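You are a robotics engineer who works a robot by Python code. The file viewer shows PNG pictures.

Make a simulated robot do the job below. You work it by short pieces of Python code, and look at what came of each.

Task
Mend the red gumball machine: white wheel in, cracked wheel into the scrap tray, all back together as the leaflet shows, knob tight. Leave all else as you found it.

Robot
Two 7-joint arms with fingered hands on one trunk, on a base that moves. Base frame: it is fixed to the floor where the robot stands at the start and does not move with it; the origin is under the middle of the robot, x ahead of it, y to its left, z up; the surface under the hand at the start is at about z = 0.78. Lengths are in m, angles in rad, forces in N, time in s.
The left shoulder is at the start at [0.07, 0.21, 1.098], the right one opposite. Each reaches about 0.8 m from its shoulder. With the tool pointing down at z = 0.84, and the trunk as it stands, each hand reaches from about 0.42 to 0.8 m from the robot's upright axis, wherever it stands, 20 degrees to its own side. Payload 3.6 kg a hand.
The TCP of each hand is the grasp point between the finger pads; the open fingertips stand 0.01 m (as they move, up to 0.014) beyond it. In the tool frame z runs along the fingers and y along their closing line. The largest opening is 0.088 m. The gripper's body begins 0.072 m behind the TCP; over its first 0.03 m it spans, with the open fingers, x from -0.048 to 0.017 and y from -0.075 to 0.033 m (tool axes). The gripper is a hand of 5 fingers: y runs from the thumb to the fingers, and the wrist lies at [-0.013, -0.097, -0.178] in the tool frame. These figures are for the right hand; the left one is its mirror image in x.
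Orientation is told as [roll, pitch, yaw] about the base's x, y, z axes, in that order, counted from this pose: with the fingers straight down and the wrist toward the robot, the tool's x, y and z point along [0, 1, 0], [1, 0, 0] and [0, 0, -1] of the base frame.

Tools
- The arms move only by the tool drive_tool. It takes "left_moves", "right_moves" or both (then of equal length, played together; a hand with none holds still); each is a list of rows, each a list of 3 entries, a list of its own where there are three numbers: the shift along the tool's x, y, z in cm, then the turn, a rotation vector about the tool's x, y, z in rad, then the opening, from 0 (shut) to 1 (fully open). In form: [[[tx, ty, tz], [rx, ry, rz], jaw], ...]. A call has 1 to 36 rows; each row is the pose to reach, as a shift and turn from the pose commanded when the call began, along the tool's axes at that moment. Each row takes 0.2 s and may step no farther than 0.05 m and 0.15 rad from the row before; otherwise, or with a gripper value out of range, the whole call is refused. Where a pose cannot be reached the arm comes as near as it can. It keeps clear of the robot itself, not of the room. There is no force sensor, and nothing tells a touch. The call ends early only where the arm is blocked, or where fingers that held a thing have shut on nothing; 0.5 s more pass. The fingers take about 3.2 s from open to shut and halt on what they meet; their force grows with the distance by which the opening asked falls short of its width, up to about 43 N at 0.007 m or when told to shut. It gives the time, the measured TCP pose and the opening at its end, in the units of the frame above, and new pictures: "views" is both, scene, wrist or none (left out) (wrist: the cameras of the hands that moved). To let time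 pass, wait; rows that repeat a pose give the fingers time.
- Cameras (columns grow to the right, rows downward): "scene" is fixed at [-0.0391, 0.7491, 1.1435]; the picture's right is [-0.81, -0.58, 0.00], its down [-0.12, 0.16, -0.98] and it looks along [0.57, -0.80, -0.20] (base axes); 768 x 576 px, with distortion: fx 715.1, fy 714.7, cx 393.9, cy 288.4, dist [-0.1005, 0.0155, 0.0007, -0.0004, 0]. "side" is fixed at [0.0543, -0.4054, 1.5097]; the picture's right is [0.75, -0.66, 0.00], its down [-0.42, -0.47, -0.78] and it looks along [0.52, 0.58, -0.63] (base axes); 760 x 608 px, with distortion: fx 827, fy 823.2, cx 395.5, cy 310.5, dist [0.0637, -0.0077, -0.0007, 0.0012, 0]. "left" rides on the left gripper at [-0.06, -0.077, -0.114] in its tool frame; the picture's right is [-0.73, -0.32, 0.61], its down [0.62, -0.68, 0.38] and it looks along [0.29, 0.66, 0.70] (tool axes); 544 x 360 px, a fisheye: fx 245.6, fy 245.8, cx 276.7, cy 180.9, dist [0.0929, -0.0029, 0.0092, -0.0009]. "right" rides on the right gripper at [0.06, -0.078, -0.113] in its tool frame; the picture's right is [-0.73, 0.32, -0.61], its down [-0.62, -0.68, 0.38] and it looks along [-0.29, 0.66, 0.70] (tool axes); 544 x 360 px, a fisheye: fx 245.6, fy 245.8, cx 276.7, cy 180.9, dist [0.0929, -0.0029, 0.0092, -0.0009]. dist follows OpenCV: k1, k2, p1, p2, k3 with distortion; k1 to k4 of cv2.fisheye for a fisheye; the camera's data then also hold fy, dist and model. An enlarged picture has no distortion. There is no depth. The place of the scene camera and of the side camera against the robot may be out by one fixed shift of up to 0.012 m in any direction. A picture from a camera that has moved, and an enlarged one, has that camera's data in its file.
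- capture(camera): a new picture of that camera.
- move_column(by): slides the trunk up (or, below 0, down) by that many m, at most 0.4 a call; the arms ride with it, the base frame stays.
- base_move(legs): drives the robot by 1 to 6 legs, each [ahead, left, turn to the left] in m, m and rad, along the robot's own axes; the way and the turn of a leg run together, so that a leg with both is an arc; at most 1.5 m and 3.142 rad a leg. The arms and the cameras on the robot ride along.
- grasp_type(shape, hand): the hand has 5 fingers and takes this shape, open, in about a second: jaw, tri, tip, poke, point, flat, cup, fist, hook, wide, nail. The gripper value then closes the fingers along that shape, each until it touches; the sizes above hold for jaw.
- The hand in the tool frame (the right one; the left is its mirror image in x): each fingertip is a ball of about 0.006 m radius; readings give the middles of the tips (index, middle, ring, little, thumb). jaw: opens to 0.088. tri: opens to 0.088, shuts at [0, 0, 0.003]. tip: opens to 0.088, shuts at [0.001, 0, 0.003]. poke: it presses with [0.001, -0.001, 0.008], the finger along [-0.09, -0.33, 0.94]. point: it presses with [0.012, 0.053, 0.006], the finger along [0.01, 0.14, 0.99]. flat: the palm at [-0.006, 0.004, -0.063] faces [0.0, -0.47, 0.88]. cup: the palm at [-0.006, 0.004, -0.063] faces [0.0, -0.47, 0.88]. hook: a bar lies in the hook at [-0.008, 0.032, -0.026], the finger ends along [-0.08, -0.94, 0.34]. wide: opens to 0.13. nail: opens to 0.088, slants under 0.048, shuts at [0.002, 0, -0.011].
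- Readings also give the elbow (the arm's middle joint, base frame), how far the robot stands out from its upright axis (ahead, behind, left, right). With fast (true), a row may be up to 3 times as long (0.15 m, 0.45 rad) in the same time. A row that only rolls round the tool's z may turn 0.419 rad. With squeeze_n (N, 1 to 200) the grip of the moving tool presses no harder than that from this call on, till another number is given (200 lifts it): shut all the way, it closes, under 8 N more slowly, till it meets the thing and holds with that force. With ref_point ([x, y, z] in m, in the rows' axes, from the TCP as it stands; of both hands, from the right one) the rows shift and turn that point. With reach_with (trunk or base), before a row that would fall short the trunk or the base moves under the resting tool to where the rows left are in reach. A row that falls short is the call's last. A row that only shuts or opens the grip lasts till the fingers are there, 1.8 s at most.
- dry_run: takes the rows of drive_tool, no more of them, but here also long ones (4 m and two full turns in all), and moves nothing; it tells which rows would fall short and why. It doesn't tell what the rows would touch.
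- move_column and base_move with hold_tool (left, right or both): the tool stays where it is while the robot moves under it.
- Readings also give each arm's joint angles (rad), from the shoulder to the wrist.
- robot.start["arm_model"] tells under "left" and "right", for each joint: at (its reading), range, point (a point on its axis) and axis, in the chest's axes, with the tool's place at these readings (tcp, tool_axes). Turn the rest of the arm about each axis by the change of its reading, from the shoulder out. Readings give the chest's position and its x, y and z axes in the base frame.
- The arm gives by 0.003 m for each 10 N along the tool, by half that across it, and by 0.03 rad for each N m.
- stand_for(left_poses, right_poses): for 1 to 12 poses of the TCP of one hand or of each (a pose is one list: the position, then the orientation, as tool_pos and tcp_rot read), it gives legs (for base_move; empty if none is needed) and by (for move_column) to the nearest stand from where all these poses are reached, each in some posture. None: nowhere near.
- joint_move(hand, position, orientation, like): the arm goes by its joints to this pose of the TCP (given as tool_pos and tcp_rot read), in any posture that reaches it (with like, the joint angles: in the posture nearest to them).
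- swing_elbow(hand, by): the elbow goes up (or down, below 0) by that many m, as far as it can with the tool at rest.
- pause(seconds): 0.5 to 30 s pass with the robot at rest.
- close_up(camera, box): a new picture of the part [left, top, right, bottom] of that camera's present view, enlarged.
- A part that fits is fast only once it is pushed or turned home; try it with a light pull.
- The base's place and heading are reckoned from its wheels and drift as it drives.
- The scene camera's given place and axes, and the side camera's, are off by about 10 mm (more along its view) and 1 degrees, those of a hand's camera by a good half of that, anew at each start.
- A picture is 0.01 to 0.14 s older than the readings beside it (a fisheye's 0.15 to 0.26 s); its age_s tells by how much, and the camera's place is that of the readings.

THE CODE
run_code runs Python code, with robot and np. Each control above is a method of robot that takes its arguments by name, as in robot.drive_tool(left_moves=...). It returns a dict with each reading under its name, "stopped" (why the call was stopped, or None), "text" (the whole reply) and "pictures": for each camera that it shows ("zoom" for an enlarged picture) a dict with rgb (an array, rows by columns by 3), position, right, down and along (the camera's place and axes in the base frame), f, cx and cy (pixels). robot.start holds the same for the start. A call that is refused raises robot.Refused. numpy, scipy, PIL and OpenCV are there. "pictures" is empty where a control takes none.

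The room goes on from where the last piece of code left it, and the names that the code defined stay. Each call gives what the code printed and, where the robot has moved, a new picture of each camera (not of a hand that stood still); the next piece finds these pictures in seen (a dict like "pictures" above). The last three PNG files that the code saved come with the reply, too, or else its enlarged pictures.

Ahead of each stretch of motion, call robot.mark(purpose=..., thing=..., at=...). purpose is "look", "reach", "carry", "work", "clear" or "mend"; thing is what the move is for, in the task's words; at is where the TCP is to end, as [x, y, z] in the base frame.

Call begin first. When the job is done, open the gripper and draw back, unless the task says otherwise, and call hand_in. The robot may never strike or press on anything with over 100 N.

Request:
begin()

```text
The code runs in /workdir/runs/start0.
time_s: 0.0
left_tool_pos: [0.4694, 0.3192, 1.102]
left_tcp_rot: [0.0, -0.001, 0.001]
left_grip_width: 0.0877
left_shape: jaw
left_fingertips: [[-0.0049, 0.0497, 0.0017], [0.0088, 0.0501, 0.0038], [0.0227, 0.0497, 0.0004], [0.0363, 0.0478, -0.0161], [-0.0009, -0.0499, 0.0015]]
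left_joint angles: [-0.133, 2.065, 0.468, 1.998, 1.754, -1.1, 0.679]
left_elbow: [0.1146, 0.4736, 1.2511]
right_tool_pos: [0.5593, -0.1132, 1.1186]
right_tcp_rot: [0.001, 0.003, 0.0]
right_grip_width: 0.0878
right_shape: jaw
right_fingertips: [[0.0052, 0.0488, 0.0023], [-0.009, 0.0498, 0.0039], [-0.0227, 0.0494, 0.0], [-0.0354, 0.048, -0.0164], [0.0002, -0.0505, 0.0009]]
right_joint angles: [2.129, 0.611, -1.686, 1.66, -1.66, 1.412, -2.082]
right_elbow: [0.2996, -0.3625, 1.2359]
trunk travel left (down, up): [-0.633, 0.307]
robot x, y, heading: [-0.0006, -0.001, 0.001]
stands out: [0.624, 0.267, 0.553, 0.429]
chest position: [0.0025, 0.0004, 1.0979]
chest axes: [[1.0, 0.0, -0.0024], [0.0, 1.0, -0.0007], [0.0024, 0.0007, 1.0]]
at 0 s; pictures: scene, right, left, side
```

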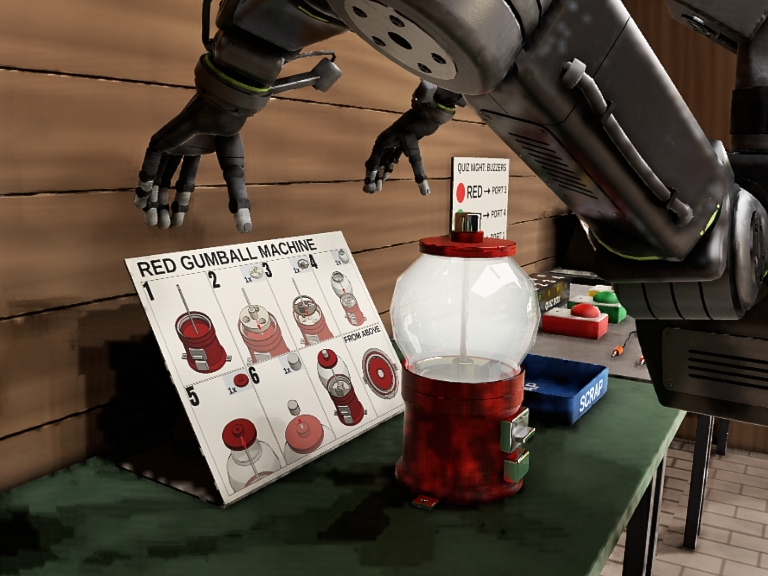

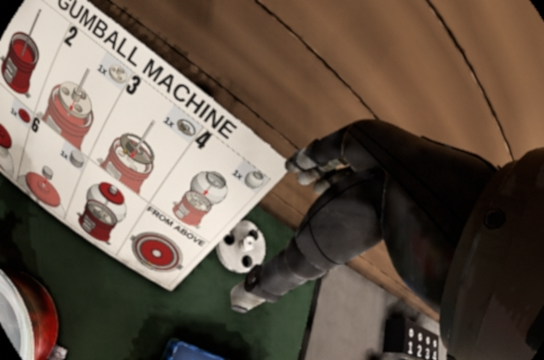

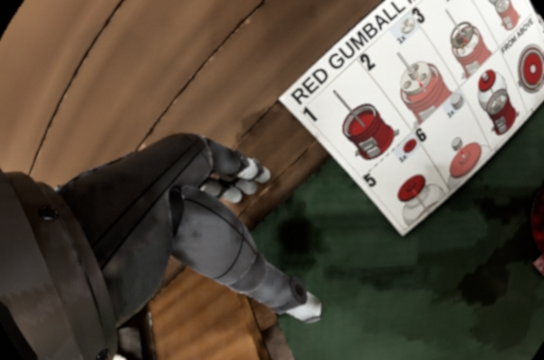

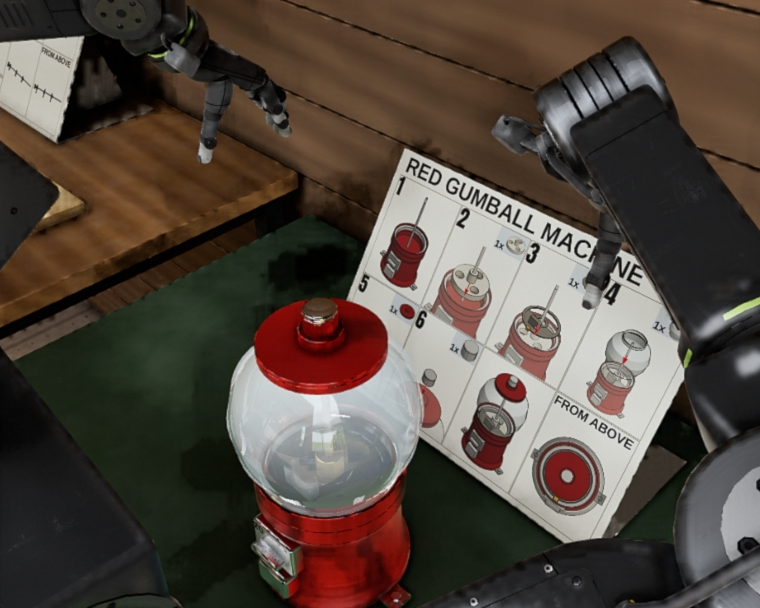

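```python
from PIL import Image
import cv2
def zoom(cam, box, name):
    r = robot.close_up(camera=cam, box=box)
    p = r['pictures']['zoom']
    Image.fromarray(p['rgb']).save(name)
    return p
z1=zoom('side',[350,140,560,350],'z1.png')
z2=zoom('side',[480,230,700,450],'z2.png')
z3=zoom('side',[400,320,660,560],'z3.png')
print({k:(v if k!='rgb' else v.shape) for k,v in z1.items()})
print(robot.start.keys())
print(robot.start['arm_model'])
```

```text
{'position': array([ 0.0543, -0.4054,  1.5097]), 'right': array([ 0.7482, -0.6635,  0.    ]), 'down': array([-0.4155, -0.4685, -0.7797]), 'along': array([ 0.5173,  0.5833, -0.6262]), 'f': 2383.9, 'cx': 209.1, 'cy': 492.1, 'age_s': 0.101, 'rgb': (607, 760, 3)}
dict_keys(['stopped', 'text', 'time_s', 'left_tool_pos', 'left_tcp_rot', 'left_grip_width', 'left_shape', 'left_fingertips', 'left_joint angles', 'left_elbow', 'right_tool_pos', 'right_tcp_rot', 'right_grip_width', 'right_shape', 'right_fingertips', 'right_joint angles', 'right_elbow', 'trunk travel left (down, up)', 'robot x, y, heading', 'stands out', 'chest position', 'chest axes', 'pictures', 'arm_model'])
{'left': {'at': [-0.13247, 2.06455, 0.46775, 1.99805, 1.75475, -1.09991, 0.67946], 'range': [[-1.15192, 2.96706], [-0.40143, 2.56563], [-2.56563, 2.56563], [0.03491, 2.51327], [-2.86234, 2.86234], [-1.41372, 1.41372], [-3.00197, 3.00197]], 'point': [[0.0673, 0.1416, 0.0004], [0.0673, 0.2095, 0.0005], [0.073, 0.2905, 0.0438], [0.1134, 0.4733, 0.1529], [0.2034, 0.4419, 0.1741], [0.3672, 0.3311, 0.1855], [0.4004, 0.3312, 0.1417]], 'axis': [[0.0, -1.0, -0.0007], [0.9915, 0.0001, -0.1297], [-0.0615, -0.8802, -0.4705], [0.3451, 0.4236, -0.8375], [-0.8269, 0.5594, -0.0578], [-0.4997, -0.7779, -0.3809], [-0.6051, -0.0012, 0.7962]], 'slides': [False, False, False, False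, False, False, False], 'tcp': [0.4648, 0.3188, 0.0081], 'tool_axes': [[-0.0008, 1.0, 0.0009], [1.0, 0.0008, 0.0041], [0.0041, 0.0009, -1.0]]}, 'right': {'at': [2.1286, 0.61069, -1.68599, 1.65963, -1.65963, 1.41197, -2.08148], 'range': [[-1.15192, 2.96706], [-0.40143, 2.56563], [-2.56563, 2.56563], [0.03491, 2.51327], [-2.86234, 2.86234], [-1.41372, 1.41372], [-3.00197, 3.00197]], 'point': [[0.0673, -0.1431, 0.0002], [0.0673, -0.2111, 0.0002], [0.1312, -0.2639, 0.0402], [0.296, -0.3634, 0.1396], [0.3623, -0.2976, 0.1682], [0.4573, -0.1271, 0.2012], [0.4906, -0.127, 0.1574]], 'axis': [[0.0, -1.0, -0.0007], [0.5314, 0.0006, -0.8471], [0.694, -0.5737, 0.4349], [-0.472, 0.0935, 0.8766], [0.4799, 0.8614, 0.1665], [-0.6947, 0.4891, -0.5275], [0.6049, 0.0005, -0.7963]], 'slides': [False, False, False, False, False, False, False], 'tcp': [0.5549, -0.1144, 0.0238], 'tool_axes': [[0.0, 1.0, 0.0006], [1.0, 0.0, 0.0039], [0.0039, 0.0006, -1.0]]}}
at 0 s; pictures: z1.png, z2.png, z3.png
```

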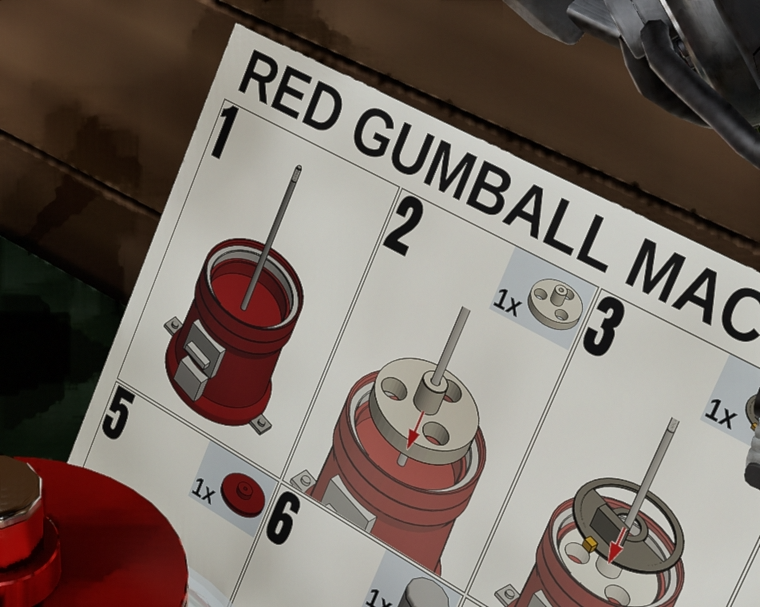

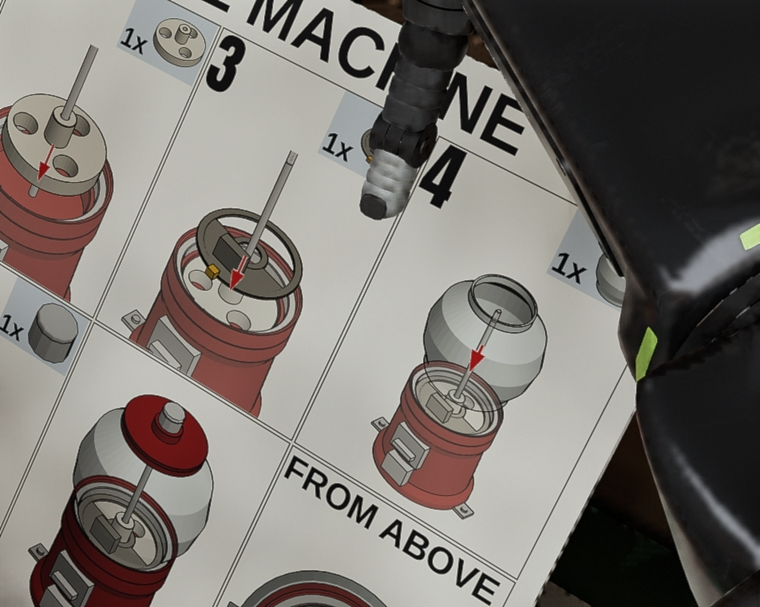

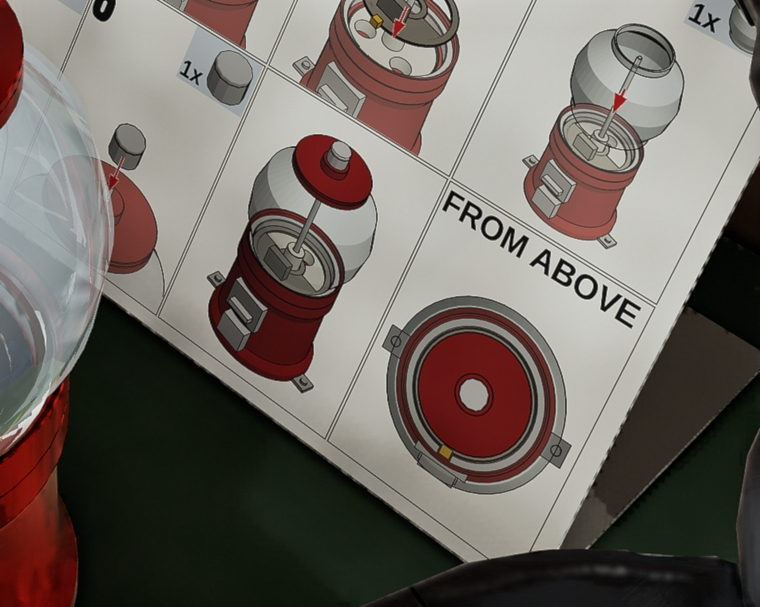

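```python
z1=zoom('side',[485,280,585,385],'z1.png')
z2=zoom('scene',[215,245,375,365],'z2.png')
z3=zoom('scene',[195,330,405,500],'z3.png')
```

```text
at 0 s; pictures: z1.png, z2.png, z3.png
```

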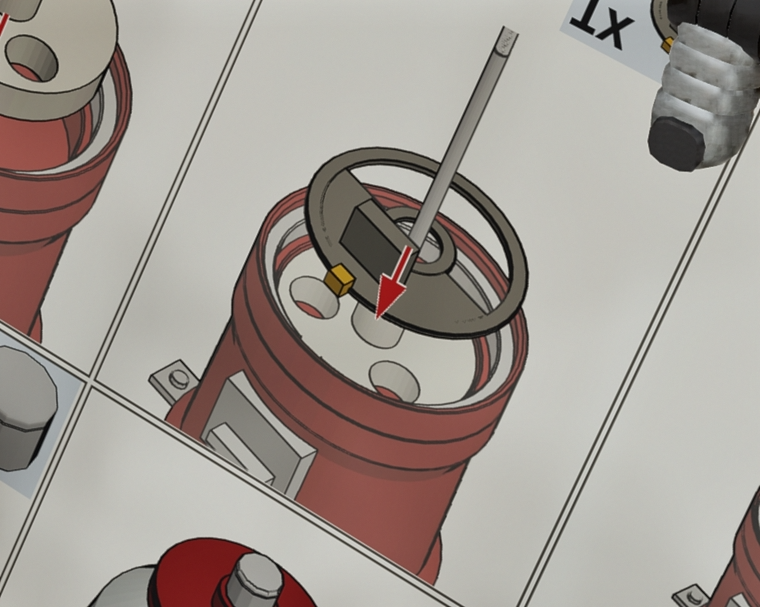

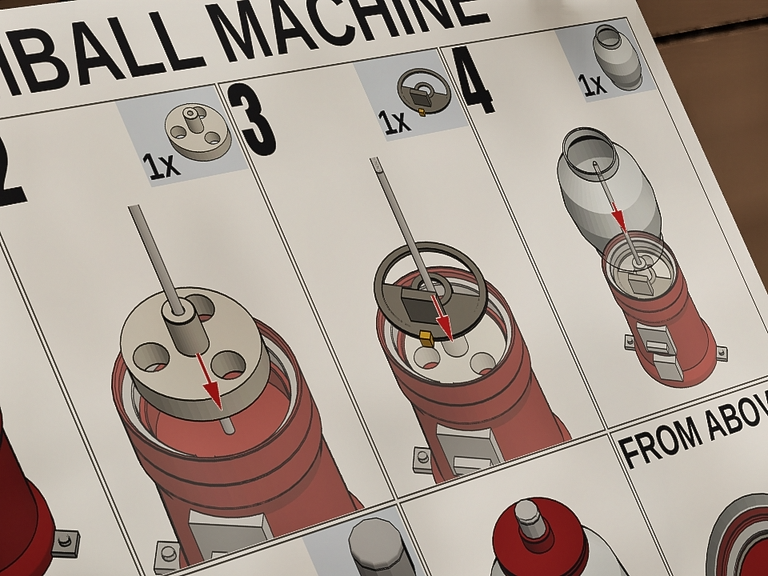

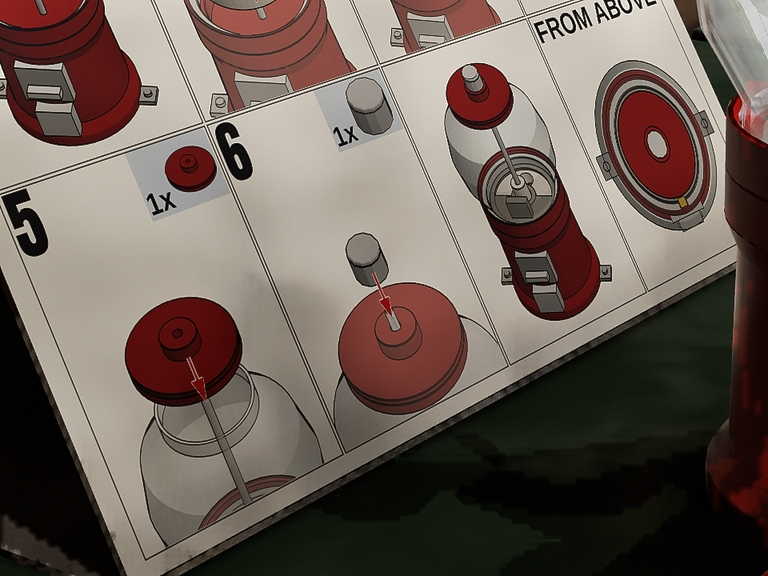

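```python
zA=zoom('side',[200,280,450,608],'z1.png')
zB=zoom('scene',[370,200,570,370],'z2.png')
zC=zoom('scene',[370,340,620,520],'z3.png')
```

```text
at 0 s; pictures: z1.png, z2.png, z3.png
```

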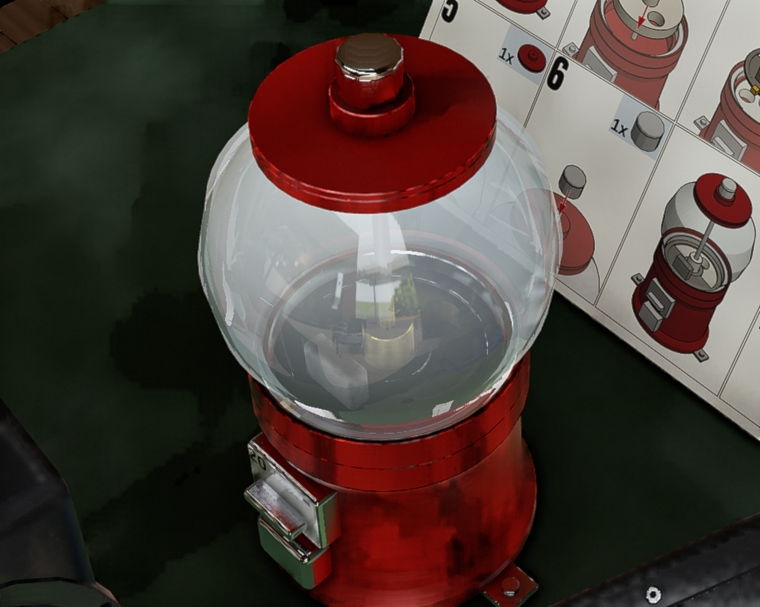

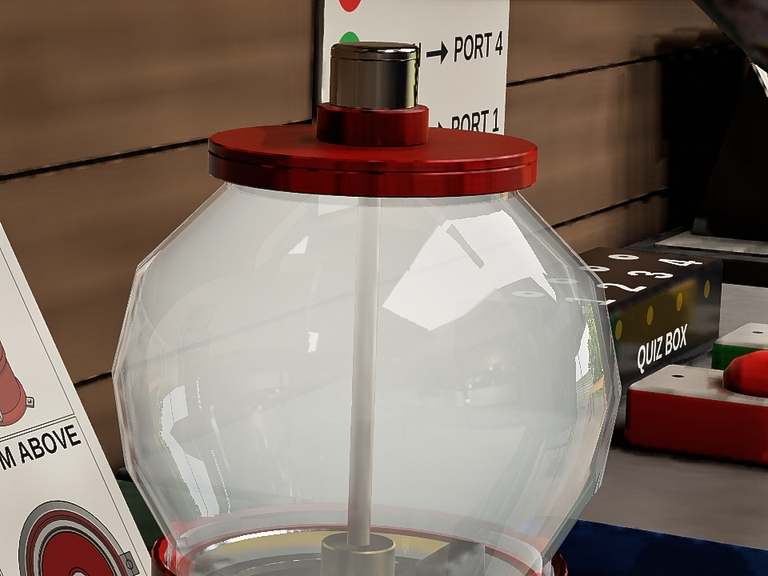

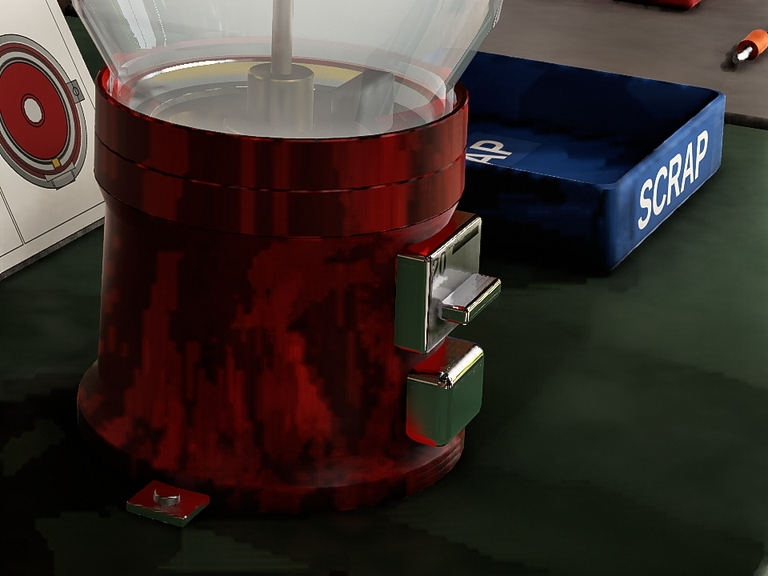

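```python
from scipy.spatial.transform import Rotation as Rot
from scipy.optimize import least_squares
np.set_printoptions(precision=4, suppress=True, linewidth=160)
S0=robot.start['pictures']
for k,p in S0.items():
    print(k,{a:(v if a!='rgb' else v.shape) for a,v in p.items()})
def camR(p): return np.array([p['right'],p['down'],p['along']],float)
def Kof(p): return np.array([[p['f'],0,p['cx']],[0,p.get('fy',p['f']),p['cy']],[0,0,1.]])
def ray(p,uv):
    uv=np.array(uv,float).reshape(1,1,2); K=Kof(p)
    if 'dist' in p and p['dist'] is not None:
        D=np.array(p['dist'],float)
        if len(D)==4: n=cv2.fisheye.undistortPoints(uv,K,D).ravel()
        else: n=cv2.undistortPoints(uv,K,D).ravel()
    else:
        n=np.array([(uv[0,0,0]-K[0,2])/K[0,0],(uv[0,0,1]-K[1,2])/K[1,1]])
    d=camR(p).T@np.array([n[0],n[1],1.]); return np.array(p['position'],float), d/np.linalg.norm(d)
def proj(p,X):
    X=np.atleast_2d(np.array(X,float)); c=(X-np.array(p['position']))@camR(p).T; K=Kof(p)
    if 'dist' in p and p['dist'] is not None:
        D=np.array(p['dist'],float)
        if len(D)==4:
            r=np.hypot(c[:,0],c[:,1]); th=np.arctan2(r,c[:,2]); td=th*(1+D[0]*th**2+D[1]*th**4+D[2]*th**6+D[3]*th**8)
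            s=td/np.maximum(r,1e-9); return np.c_[K[0,0]*c[:,0]*s+K[0,2],K[1,1]*c[:,1]*s+K[1,2]]
        return cv2.projectPoints(c,np.zeros(3),np.zeros(3),K,D)[0].reshape(-1,2)
    return np.c_[K[0,0]*c[:,0]/c[:,2]+K[0,2],K[1,1]*c[:,1]/c[:,2]+K[1,2]]
def tri(*obs):
    A=np.zeros((3,3));b=np.zeros(3);L=[]
    for p,uv in obs:
        o,d=ray(p,uv);M=np.eye(3)-np.outer(d,d);A+=M;b+=M@o;L.append((o,M))
    X=np.linalg.solve(A,b);return X,[round(float(np.linalg.norm(M@(X-o))),4) for o,M in L]
def onz(p,uv,z):
    o,d=ray(p,uv);return o+d*(z-o[2])/d[2]
print('knob top',tri((zA,(369,52)),(zB,(375,45))))
print('leaflet TL',tri((S0['side'],(404,149)),(S0['scene'],(125,259)),(S0['left'],(279,98))))
print('leaflet BL',tri((S0['scene'],(225,505)),(S0['left'],(403,236))))
print('leaflet BR',onz(S0['right'],(171,291),0.78))
print('wheel',onz(S0['right'],(241,247),0.795))
print('L thumb',tri((S0['side'],(205,157)),(S0['scene'],(244,225))))
print('R thumb',tri((S0['side'],(591,301)),(S0['scene'],(425,190))))
for uv in [(573,424),(607,394),(527,354),(687,412),(0,493),(97,457),(590,576)]:
    print(uv,onz(S0['scene'],uv,0.78))
for uv in [(310,216),(15,362)]:
    print(uv,onz(S0['side'],uv,0.78))
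```

```text
scene {'position': array([-0.0391,  0.7491,  1.1435]), 'right': array([-0.815 , -0.5795,  0.    ]), 'down': array([-0.115 ,  0.1617, -0.9801]), 'along': array([ 0.568 , -0.7988, -0.1984]), 'f': 715.1, 'cx': 393.9, 'cy': 288.4, 'fy': 714.7, 'dist': array([-0.1005,  0.0155,  0.0007, -0.0004,  0.    ]), 'model': 'radial', 'age_s': 0.084, 'rgb': (576, 768, 3)}
right {'position': array([ 0.4836, -0.0525,  1.2313]), 'right': array([ 0.3219, -0.7254,  0.6084]), 'down': array([-0.6819, -0.6234, -0.3826]), 'along': array([ 0.6568, -0.2917, -0.6953]), 'f': 245.6, 'cx': 276.7, 'cy': 180.9, 'fy': 245.8, 'dist': array([ 0.0929, -0.0029,  0.0092, -0.0009]), 'model': 'fisheye', 'age_s': 0.202, 'rgb': (360, 544, 3)}
left {'position': array([0.3932, 0.2597, 1.217 ]), 'right': array([-0.3227, -0.7256, -0.6077]), 'down': array([-0.6811,  0.6239, -0.3831]), 'along': array([ 0.6573,  0.2904, -0.6955]), 'f': 245.6, 'cx': 276.7, 'cy': 180.9, 'fy': 245.8, 'dist': array([ 0.0929, -0.0029,  0.0092, -0.0009]), 'model': 'fisheye', 'age_s': 0.167, 'rgb': (360, 544, 3)}
side {'position': array([ 0.0543, -0.4054,  1.5097]), 'right': array([ 0.7482, -0.6635,  0.    ]), 'down': array([-0.4155, -0.4685, -0.7797]), 'along': array([ 0.5173,  0.5833, -0.6262]), 'f': 827.0, 'cx': 395.5, 'cy': 310.5, 'fy': 823.2, 'dist': array([ 0.0637, -0.0077, -0.0007,  0.0012,  0.    ]), 'model': 'radial', 'age_s': 0.101, 'rgb': (608, 760, 3)}
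knob top (array([0.3644, 0.0433, 1.071 ]), [0.0053, 0.0053])
leaflet TL (array([0.6784, 0.2796, 1.0238]), [0.002, 0.0087, 0.0096])
leaflet BL (array([0.522 , 0.2763, 0.757 ]), [0.0018, 0.0018])
leaflet BR [ 0.5477 -0.1507  0.78  ]
wheel [ 0.6899 -0.2265  0.795 ]
L thumb (array([0.4273, 0.3223, 1.0787]), [0.0046, 0.0046])
R thumb (array([ 0.5249, -0.1136,  1.0847]), [0.0071, 0.0071])
(573, 424) [ 0.2808 -0.1117  0.78  ]
(607, 394) [ 0.2826 -0.2518  0.78  ]
(527, 354) [ 0.4708 -0.3742  0.78  ]
(687, 412) [ 0.1633 -0.2425  0.78  ]
(0, 493) [0.7033 0.4382 0.78  ]
(97, 457) [0.702  0.3195 0.78  ]
(590, 576) [0.1369 0.2088 0.78  ]
(310, 216) [0.7172 0.5536 0.78  ]
(15, 362) [0.2178 0.5208 0.78  ]
at 0 s; pictures: none, as the robot has not moved
```

```python
R0=np.array([[0,1,0],[1,0,0],[0,0,-1.]]).T
def Rtool(rpy): return Rot.from_euler('xyz',rpy).as_matrix()@R0
def rpy_of(R): return Rot.from_matrix(R@R0.T).as_euler('xyz')
def tips(r,h):
    return np.array(r[h+'_tool_pos'])+np.array(r[h+'_fingertips'])@Rtool(r[h+'_tcp_rot']).T
last=robot.start
def draw(p,pts,name,col=(0,255,0),rad=None,grid=False):
    im=np.ascontiguousarray(p['rgb']).copy()
    for i,X in enumerate(pts):
        u=proj(p,X)[0]
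        if not np.all(np.abs(u)<1e4): continue
        cv2.drawMarker(im,(int(round(u[0])),int(round(u[1]))),col,cv2.MARKER_CROSS,9,1)
        if rad:
            rr=rad*p['f']/((np.array(X)-p['position'])@p['along']); cv2.circle(im,(int(round(u[0])),int(round(u[1]))),int(round(rr)),col,1)
    Image.fromarray(im).save(name)
a1=zoom('scene',[120,150,270,250],'z1.png'); draw(a1,tips(last,'left'),'z1.png',rad=0.006)
a2=zoom('scene',[335,130,460,220],'z2.png'); draw(a2,tips(last,'right'),'z2.png',rad=0.006)
a3=zoom('side',[170,60,320,180],'z3.png'); draw(a3,tips(last,'left'),'z3.png',rad=0.006)
```

```text
at 0 s; pictures: z1.png, z2.png, z3.png
```

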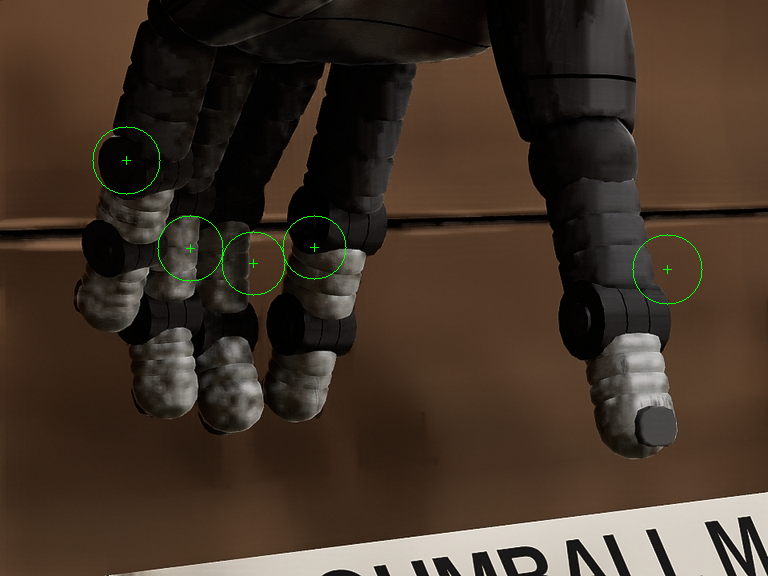

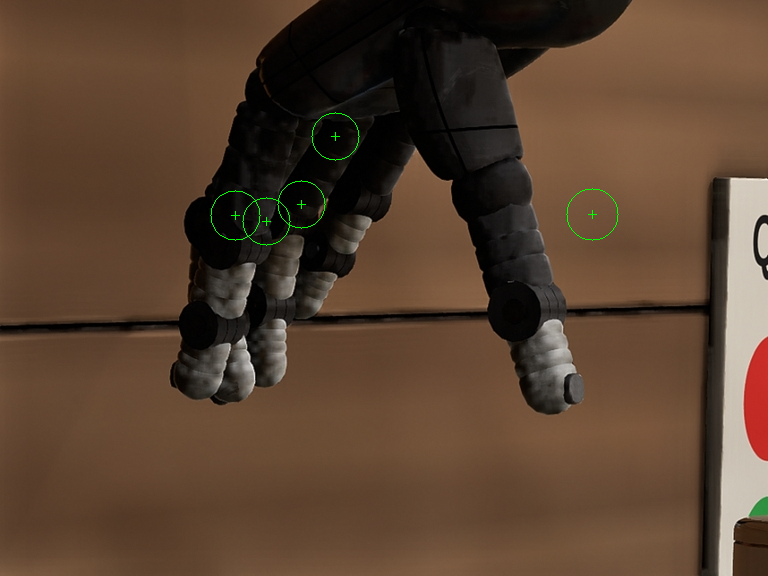

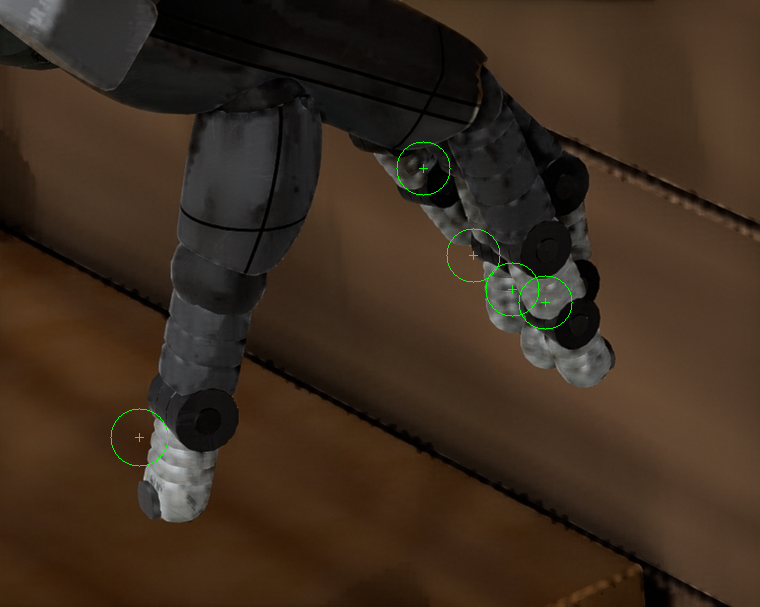

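```python
a4=zoom('side',[540,250,640,330],'z1.png'); draw(a4,tips(last,'right'),'z1.png',rad=0.006)
a5=zoom('right',[190,130,380,330],'z2.png'); draw(a5,tips(last,'right'),'z2.png',rad=0.006)
a6=zoom('left',[180,130,370,330],'z3.png'); draw(a6,tips(last,'left'),'z3.png',rad=0.006)
print({k:(v if k!='rgb' else v.shape) for k,v in a5.items()})
```

```text
{'position': array([ 0.4836, -0.0525,  1.2313]), 'right': array([ 0.3219, -0.7254,  0.6084]), 'down': array([-0.6819, -0.6234, -0.3826]), 'along': array([ 0.6568, -0.2917, -0.6953]), 'f': 592.5, 'cx': 247.1, 'cy': 129.4, 'age_s': 0.202, 'rgb': (544, 544, 3)}
at 0 s; pictures: z1.png, z2.png, z3.png
```

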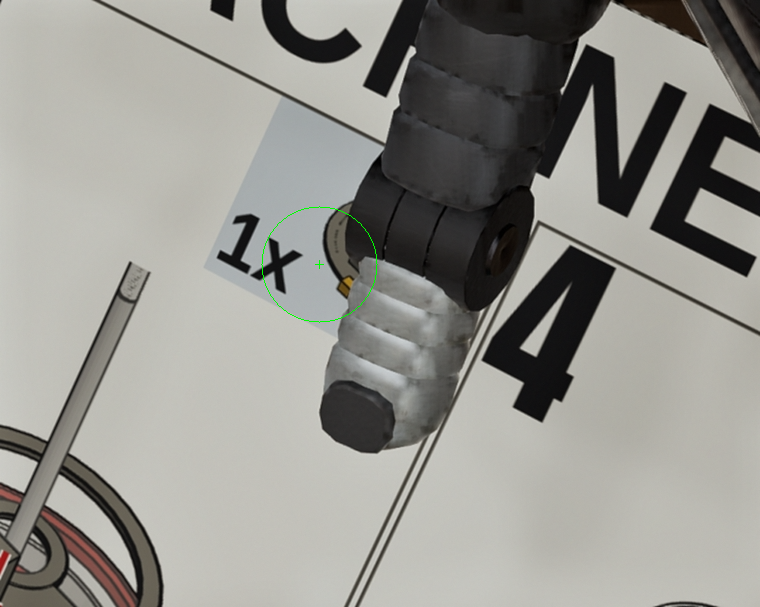

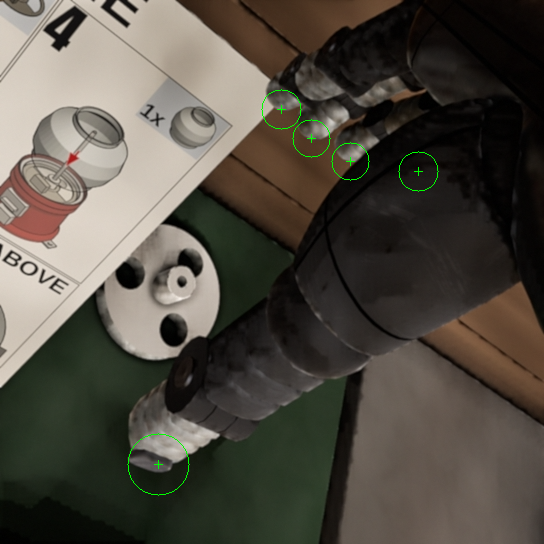

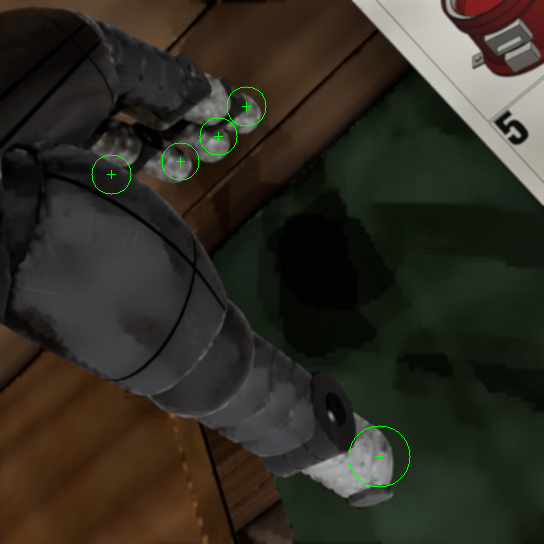

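```python
def zz(cam,box):
    return robot.close_up(camera=cam, box=[int(b) for b in box])['pictures']['zoom']
Lf={'scene':zz('scene',[110,220,420,515]),'side':zz('side',[340,135,710,560]),'right':zz('right',[0,0,300,300]),'left':zz('left',[270,0,544,245])}
TL=np.array([0.6784,0.2796,1.0238]);BL=np.array([0.522,0.2763,0.757])
ims=[np.array(Image.fromarray(Lf[k]['rgb'])) for k in Lf]
print([i.shape for i in ims])
Image.fromarray(Lf['scene']['rgb']).save('z1.png')
Image.fromarray(Lf['side']['rgb']).save('z2.png')
H=max(ims[2].shape[0],ims[3].shape[0])
c=np.zeros((H,ims[2].shape[1]+ims[3].shape[1],3),np.uint8);c[:ims[2].shape[0],:ims[2].shape[1]]=ims[2];c[:ims[3].shape[0],ims[2].shape[1]:]=ims[3]
Image.fromarray(c).save('z3.png')
```

```text
[(576, 768, 3), (607, 760, 3), (544, 544, 3), (544, 544, 3)]
at 0 s; pictures: z1.png, z2.png, z3.png
```

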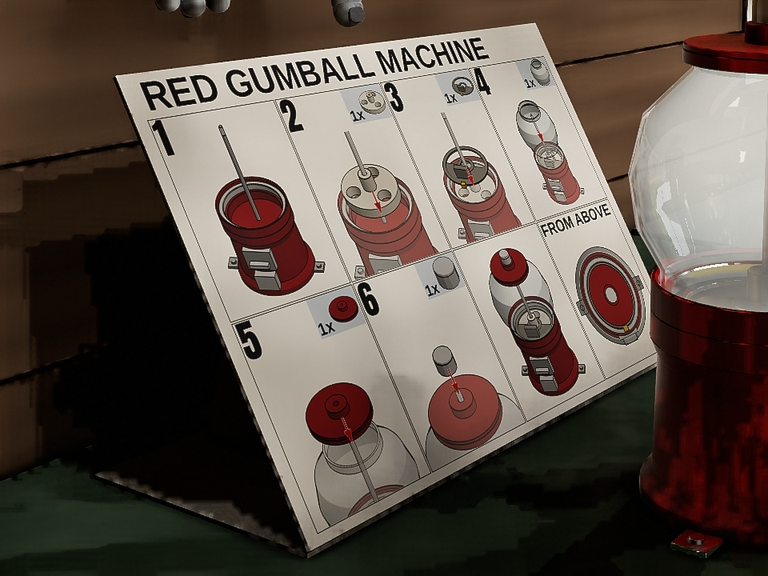

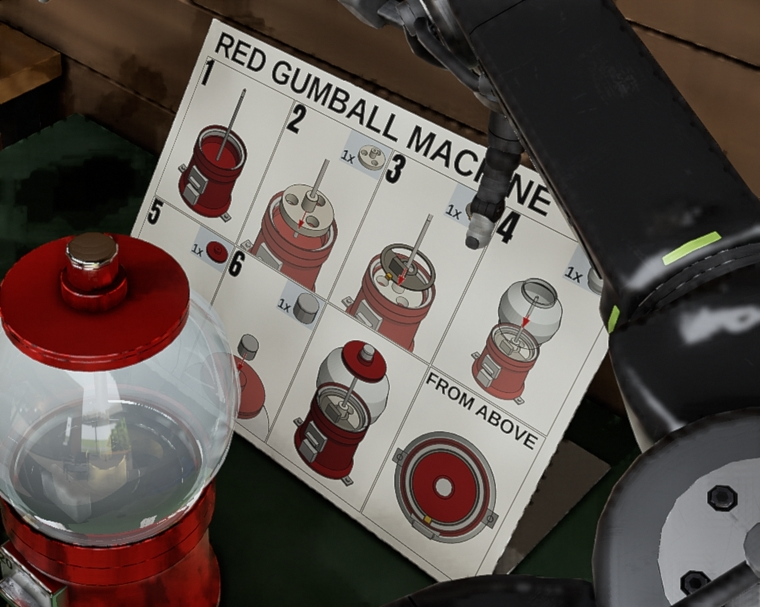

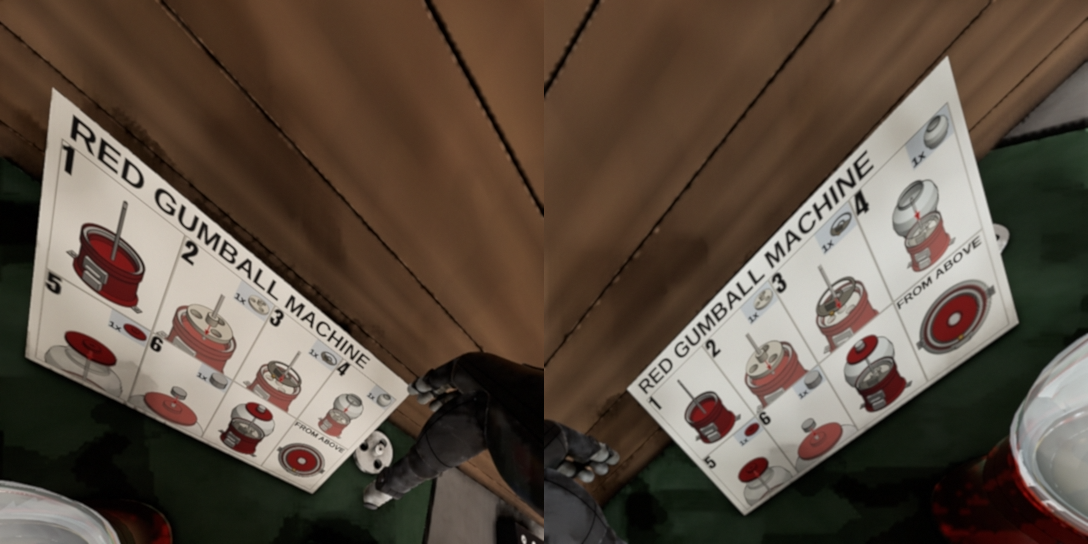

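```python
W,Hh=860,600
dst=np.float32([[0,0],[W,0],[W,Hh],[0,Hh]])
cor={'right':[(53,88),(411,388),(312,493),(25,357)],'left':[(626-544,387),(947-544,56),(1019-544,323),(745-544,515)]}
Hm={k:cv2.getPerspectiveTransform(np.float32(v),dst) for k,v in cor.items()}
def hp(H,pts): return cv2.perspectiveTransform(np.float64(pts).reshape(-1,1,2),H).reshape(-1,2)
# landmarks in left picture: centre of from-above knob, '5' label
lm=hp(Hm['left'],[(956-544,319),(710-544,464),(862-544,206)])
Hm['scene']=cv2.findHomography(np.float32([(115,76),(536,23),(309,552),(611,296)]),np.float32([[0,0],[W,0],[0,Hh],lm[0]]))[0]
Hm['side']=cv2.findHomography(np.float32([(214,18),(443,487),(155,211),(507,228)]),np.float32([[0,0],lm[0],lm[1],lm[2]]))[0]
def rect(k): return cv2.warpPerspective(cv2.cvtColor(Lf[k]['rgb'],cv2.COLOR_RGB2GRAY),Hm[k],(W,Hh),flags=cv2.INTER_CUBIC)
for it in range(4):
  ref=cv2.GaussianBlur(rect('scene'),(0,0),1.5)
  for k in ['side','right','left']:
    im=cv2.GaussianBlur(rect(k),(0,0),1.0);A=[];B=[];s=30 if it==0 else 8
    for y in range(60,Hh-59,30):
        for x in range(60,W-59,30):
            t=ref[y-28:y+29,x-28:x+29]
            if t.std()<15: continue
            w=im[y-28-s:y+29+s,x-28-s:x+29+s]
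            if w.shape!=(57+2*s,57+2*s): continue
            m=cv2.matchTemplate(w,t,cv2.TM_CCOEFF_NORMED);_,mx,_,l=cv2.minMaxLoc(m)
            if mx<0.85 or not(0<l[0]<2*s and 0<l[1]<2*s): continue
            sub=lambda a,b,c:0.5*(a-c)/(a-2*b+c)
            dx=l[0]-s+sub(*m[l[1],l[0]-1:l[0]+2]);dy=l[1]-s+sub(*m[l[1]-1:l[1]+2,l[0]])
            A.append((x+dx,y+dy));B.append((x,y))
    dH,inl=cv2.findHomography(np.float32(A),np.float32(B),cv2.RANSAC,2.0);Hm[k]=dH@Hm[k]
    if it==3: print(k,len(A),inl.sum(),np.abs(hp(dH,A)-B)[inl.ravel()>0].mean())
grid=np.array([(x,y) for x in (100,430,760) for y in (60,300,520)],float)
leafobs={k:hp(np.linalg.inv(Hm[k]),grid) for k in Hm}
# camera corrections in own camera frame: [rotvec, shift]
CAL={k:np.zeros(6) for k in ['scene','side','left','right']}
def fix(p,cam,c=None):
    c=CAL[cam] if c is None else c
    R=camR(p); U,_,Vt=np.linalg.svd(R);R=U@Vt
    q=dict(p); Rn=Rot.from_rotvec(c[:3]).as_matrix()@R
    q['right'],q['down'],q['along']=Rn; q['position']=np.array(p['position'])+R.T@c[3:]; q['raw']=p; q['cam']=cam
    return q
tl,tr=tips(last,'left'),tips(last,'right')
KN=[] # (cam, pic, uv, X, sigma m)
for uv,X in zip([(297,391),(231,399),(165,387),(109,299),(633,423)],tl): KN.append(('scene',a1,uv,X,0.001))
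for uv,X in zip([(199,375),(231,379),(264,364),(308,297),(548,388)],tr): KN.append(('scene',a2,uv,X,0.001))
for uv,X in zip([(582,361),(546,346),(511,308),(178,494)],tl[[0,1,2,4]]): KN.append(('side',a3,uv,X,0.001))
KN.append(('side',a4,(385,390),tr[4],0.001))
for uv,X in zip([(285,92),(315,121),(353,145),(160,435)],tr[[0,1,2,4]]): KN.append(('right',a5,uv,X,0.0015))
for uv,X in zip([(243,115),(212,145),(178,165),(362,468)],tl[[0,1,2,4]]): KN.append(('left',a6,uv,X,0.0015))
FREE=[[('side',zA,(369,52)),('scene',zB,(375,45))]]
cams=['scene','side','left','right']
def rres(q,uv,X):
    o,d=ray(q,uv); v=X-o; e=v-d*(v@d); return [e@q['right'],e@q['down']]
def leafpts(x):
    R=Rot.from_rotvec(x[3:6]).as_matrix()
    return x[:3]+np.outer(grid[:,0]/W*x[6],R@[0,-1,0])+np.outer(grid[:,1]/Hh*x[7],R@[-0.5,0,-0.866])
def BA(extra=None,x_extra=()):
    def f(x):
        c={k:x[6*i:6*i+6] for i,k in enumerate(cams)};r=[]
        for k in cams:
            s=(0.02,0.012) if k in('scene','side') else (0.01,0.005)
            r+=list(c[k][:3]/s[0])+list(c[k][3:]/s[1])
        for cam,p,uv,X,s in KN: r+=list(np.array(rres(fix(p,cam,c[cam]),uv,X))/s)
        P=leafpts(x[24:32])
        for k in cams:
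            q=fix(Lf[k],k,c[k])
            for uv,X in zip(leafobs[k],P): r+=list(np.array(rres(q,uv,X))/0.0004)
        for i,ob in enumerate(FREE):
            X=x[32+3*i:35+3*i]
            for cam,p,uv in ob: r+=list(np.array(rres(fix(p,cam,c[cam]),uv,X))/0.0005)
        if extra: r+=list(extra(c,x[32+3*len(FREE):]))
        return np.array(r)
    x0=np.r_[np.concatenate([CAL[k] for k in cams]),TL,0,0,0,0.43,0.3,np.concatenate([tri(*[(fix(p,c),uv) for c,p,uv in ob])[0] for ob in FREE]),x_extra]
    s=least_squares(f,x0,loss='soft_l1',x_scale=0.01)
    for i,k in enumerate(cams): CAL[k]=s.x[6*i:6*i+6]
    sd=np.sqrt(np.diag(np.linalg.inv(s.jac.T@s.jac)))
    return s,sd
s,sd=BA()
for i,k in enumerate(cams): print(k,CAL[k],sd[6*i:6*i+6])
print(s.x[24:],sd[24:]); print(np.round(s.fun,1))
x=s.x[24:32];R=Rot.from_rotvec(x[3:6]).as_matrix()
LC=[x[:3]+a*x[6]*(R@[0,-1,0])+b*x[7]*(R@[-0.5,0,-0.866]) for a,b in [(0,0),(1,0),(1,1),(0,1)]];print(np.array(LC))
```

```text
side 312 311 0.10358675666792662
right 357 351 0.24675702700528734
left 360 351 0.2846297133355125
scene [-0.0215 -0.0055  0.0148  0.0053 -0.014  -0.0122] [0.0025 0.0025 0.0049 0.0023 0.0026 0.0025]
side [-0.001  -0.0088  0.0066 -0.0144 -0.0111 -0.0043] [0.0045 0.0043 0.0029 0.0037 0.0037 0.0024]
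left [-0.004  -0.0067  0.0065  0.0009 -0.0022 -0.0014] [0.0045 0.005  0.002  0.0011 0.0012 0.0013]
right [ 0.0081  0.003   0.0052 -0.0002  0.0032 -0.0052] [0.0054 0.0041 0.0027 0.0011 0.0012 0.0012]
[ 0.664   0.2768  1.0447 -0.0002 -0.0035  0.0549  0.4193  0.2997  0.353   0.0376  1.1016] [0.0009 0.0006 0.001  0.0019 0.0055 0.002  0.001  0.0009 0.001  0.0012 0.0012]
[-1.1 -0.3  0.7  0.4 -1.2 -1.  -0.1 -0.4  0.3 -1.2 -0.9 -0.4 -0.4 -0.7  0.7  0.2 -0.4 -0.3  0.8  0.3  0.5 -0.   0.6 -1.  -0.8 -0.3  0.1  1.   0.9  0.7 -0.
  1.1  0.7  0.1  0.4 -0.   0.3  0.2  0.6 -0.2 -1.7 -0.1  0.8 -1.3  0.1 -1.   0.5 -0.7 -0.4  0.   0.4 -0.6  0.5 -0.3 -0.4  0.4 -0.6  0.4 -0.7  0.2  0.4 -0.8
 -0.8  0.1 -0.   0.  -0.8  0.8  0.7 -0.2  0.2 -0.1 -0.1 -0.8 -0.1 -0.7 -0.8  0.  -0.5 -0.2  0.2  0.3 -0.8 -0.   0.1  0.1  1.2  0.9 -0.5  0.3  0.2 -0.6  0.3
 -0.2 -1.4  0.3  0.  -0.3  0.8  0.5 -2.5  0.1 -0.2  0.   1.3  1.2 -0.4  0.   0.2 -0.1  0.5 -0.5 -0.2  0.   0.1  0.1  0.1 -0.2 -0.1  0.1  0.   0.3 -0.1  0.2
 -0.  -0.7 -0.2 -0.9 -0.5 -0.2 -0.4  0.1  0.3 -0.1  0.6  0.8 -2.  -0.1  0.1 -0.1  1.3  0.6  0.  -0.   0.   0. ]
[[ 0.664   0.2768  1.0447]
 [ 0.687  -0.1419  1.0448]
 [ 0.5383 -0.1502  0.7848]
 [ 0.5153  0.2685  0.7846]]
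at 0 s; pictures: none, as the robot has not moved
```

```python
def Z(cam,box,name=None):
    q=fix(zz(cam,box),cam)
    if name: Image.fromarray(q['rgb']).save(name)
    return q
def circ(c,r,n=72):
    t=np.linspace(0,2*np.pi,n);return np.c_[c[0]+r*np.cos(t),c[1]+r*np.sin(t),np.full(n,c[2])]
def over(p,curves,name=None,pts=(),scale=1,gamma=1.0):
    im=np.ascontiguousarray(p['rgb']).copy()
    if gamma!=1: im=(255*(im/255.)**gamma).astype(np.uint8)
    if scale!=1: im=cv2.resize(im,None,fx=scale,fy=scale,interpolation=cv2.INTER_CUBIC)
    cols=[(0,255,0),(0,255,255),(255,255,0),(255,0,255),(255,128,0),(80,160,255)]
    for i,C in enumerate(curves):
        u=(proj(p,C)+0.5)*scale-0.5
        cv2.polylines(im,[np.round(np.clip(u,-1e4,1e4)*16).astype(np.int32)],False,cols[i%6],1,cv2.LINE_AA,4)
    for X in pts:
        u=(proj(p,X)[0]+0.5)*scale-0.5
        if np.all(np.abs(u)<1e4): cv2.drawMarker(im,(int(round(u[0])),int(round(u[1]))),(0,255,0),cv2.MARKER_CROSS,9,1)
    if name: Image.fromarray(im).save(name)
    return im
def onv(p,uv,c):
    # point on vertical plane through c facing the camera: (lateral offset, z)
    o,d=ray(p,uv);n=np.array([c[0]-o[0],c[1]-o[1],0]);n/=np.linalg.norm(n)
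    X=o+d*((np.array([c[0],c[1],0])-o)@n)/(d@n);l=np.array([n[1],-n[0],0]);return np.array([(X-np.array([c[0],c[1],0]))@l,X[2]])
M=np.array([0.353,0.0376])
b1=Z('scene',[410,195,530,275],'z1.png')
b2=Z('side',[245,285,400,405],'z2.png')
b3=Z('right',[205,210,280,285],'z3.png')
qB=fix(zB,'scene');qC=fix(zC,'scene')
for n,uv in dict(knobL=(331,47),knobR=(420,47),bossTL=(317,105),bossTR=(429,109),bossBL=(317,137),lidTL=(209,140),lidTR=(538,149),lidBL=(210,172),lidBR=(536,181),neckL=(226,184),neckR=(517,194),g1L=(137,265),gmaxL=(112,370),gmaxR=(621,385),rodL=(358,200),rodR=(381,200),rodbL=(348,540),rodbR=(371,540),hubL=(321,540),hubR=(395,543)).items(): print(n,onv(qB,uv,M))
for n,uv in dict(rimL=(96,80),rimR=(468,93),hubTL=(248,72),hubTR=(314,74),footL=(78,425),footR=(466,445)).items(): print(n,onv(qC,uv,M))
```

```text
knobL [-0.0148  1.1006]
knobR [0.0152 1.1013]
bossTL [-0.019   1.0807]
bossTR [0.019  1.0803]
bossBL [-0.0186  1.0698]
lidTL [-0.0556  1.0677]
lidTR [0.0562 1.0677]
lidBL [-0.055   1.0567]
lidBR [0.056  1.0568]
neckL [-0.0494  1.0527]
neckR [0.0498 1.0521]
g1L [-0.0797  1.0234]
gmaxL [-0.0879  0.9858]
gmaxR [0.088  0.9871]
rodL [-0.004   1.0485]
rodR [0.0038 1.0487]
rodbL [-0.0036  0.9278]
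rodbR [0.0045 0.9282]
hubL [-0.013   0.9274]
hubR [0.0129 0.9275]
rimL [-0.0727  0.9204]
rimR [0.0728 0.9218]
hubTL [-0.0128  0.9264]
hubTR [0.013  0.9268]
footL [-0.0775  0.7742]
footR [0.079  0.7757]
at 0 s; pictures: z1.png, z2.png, z3.png
```

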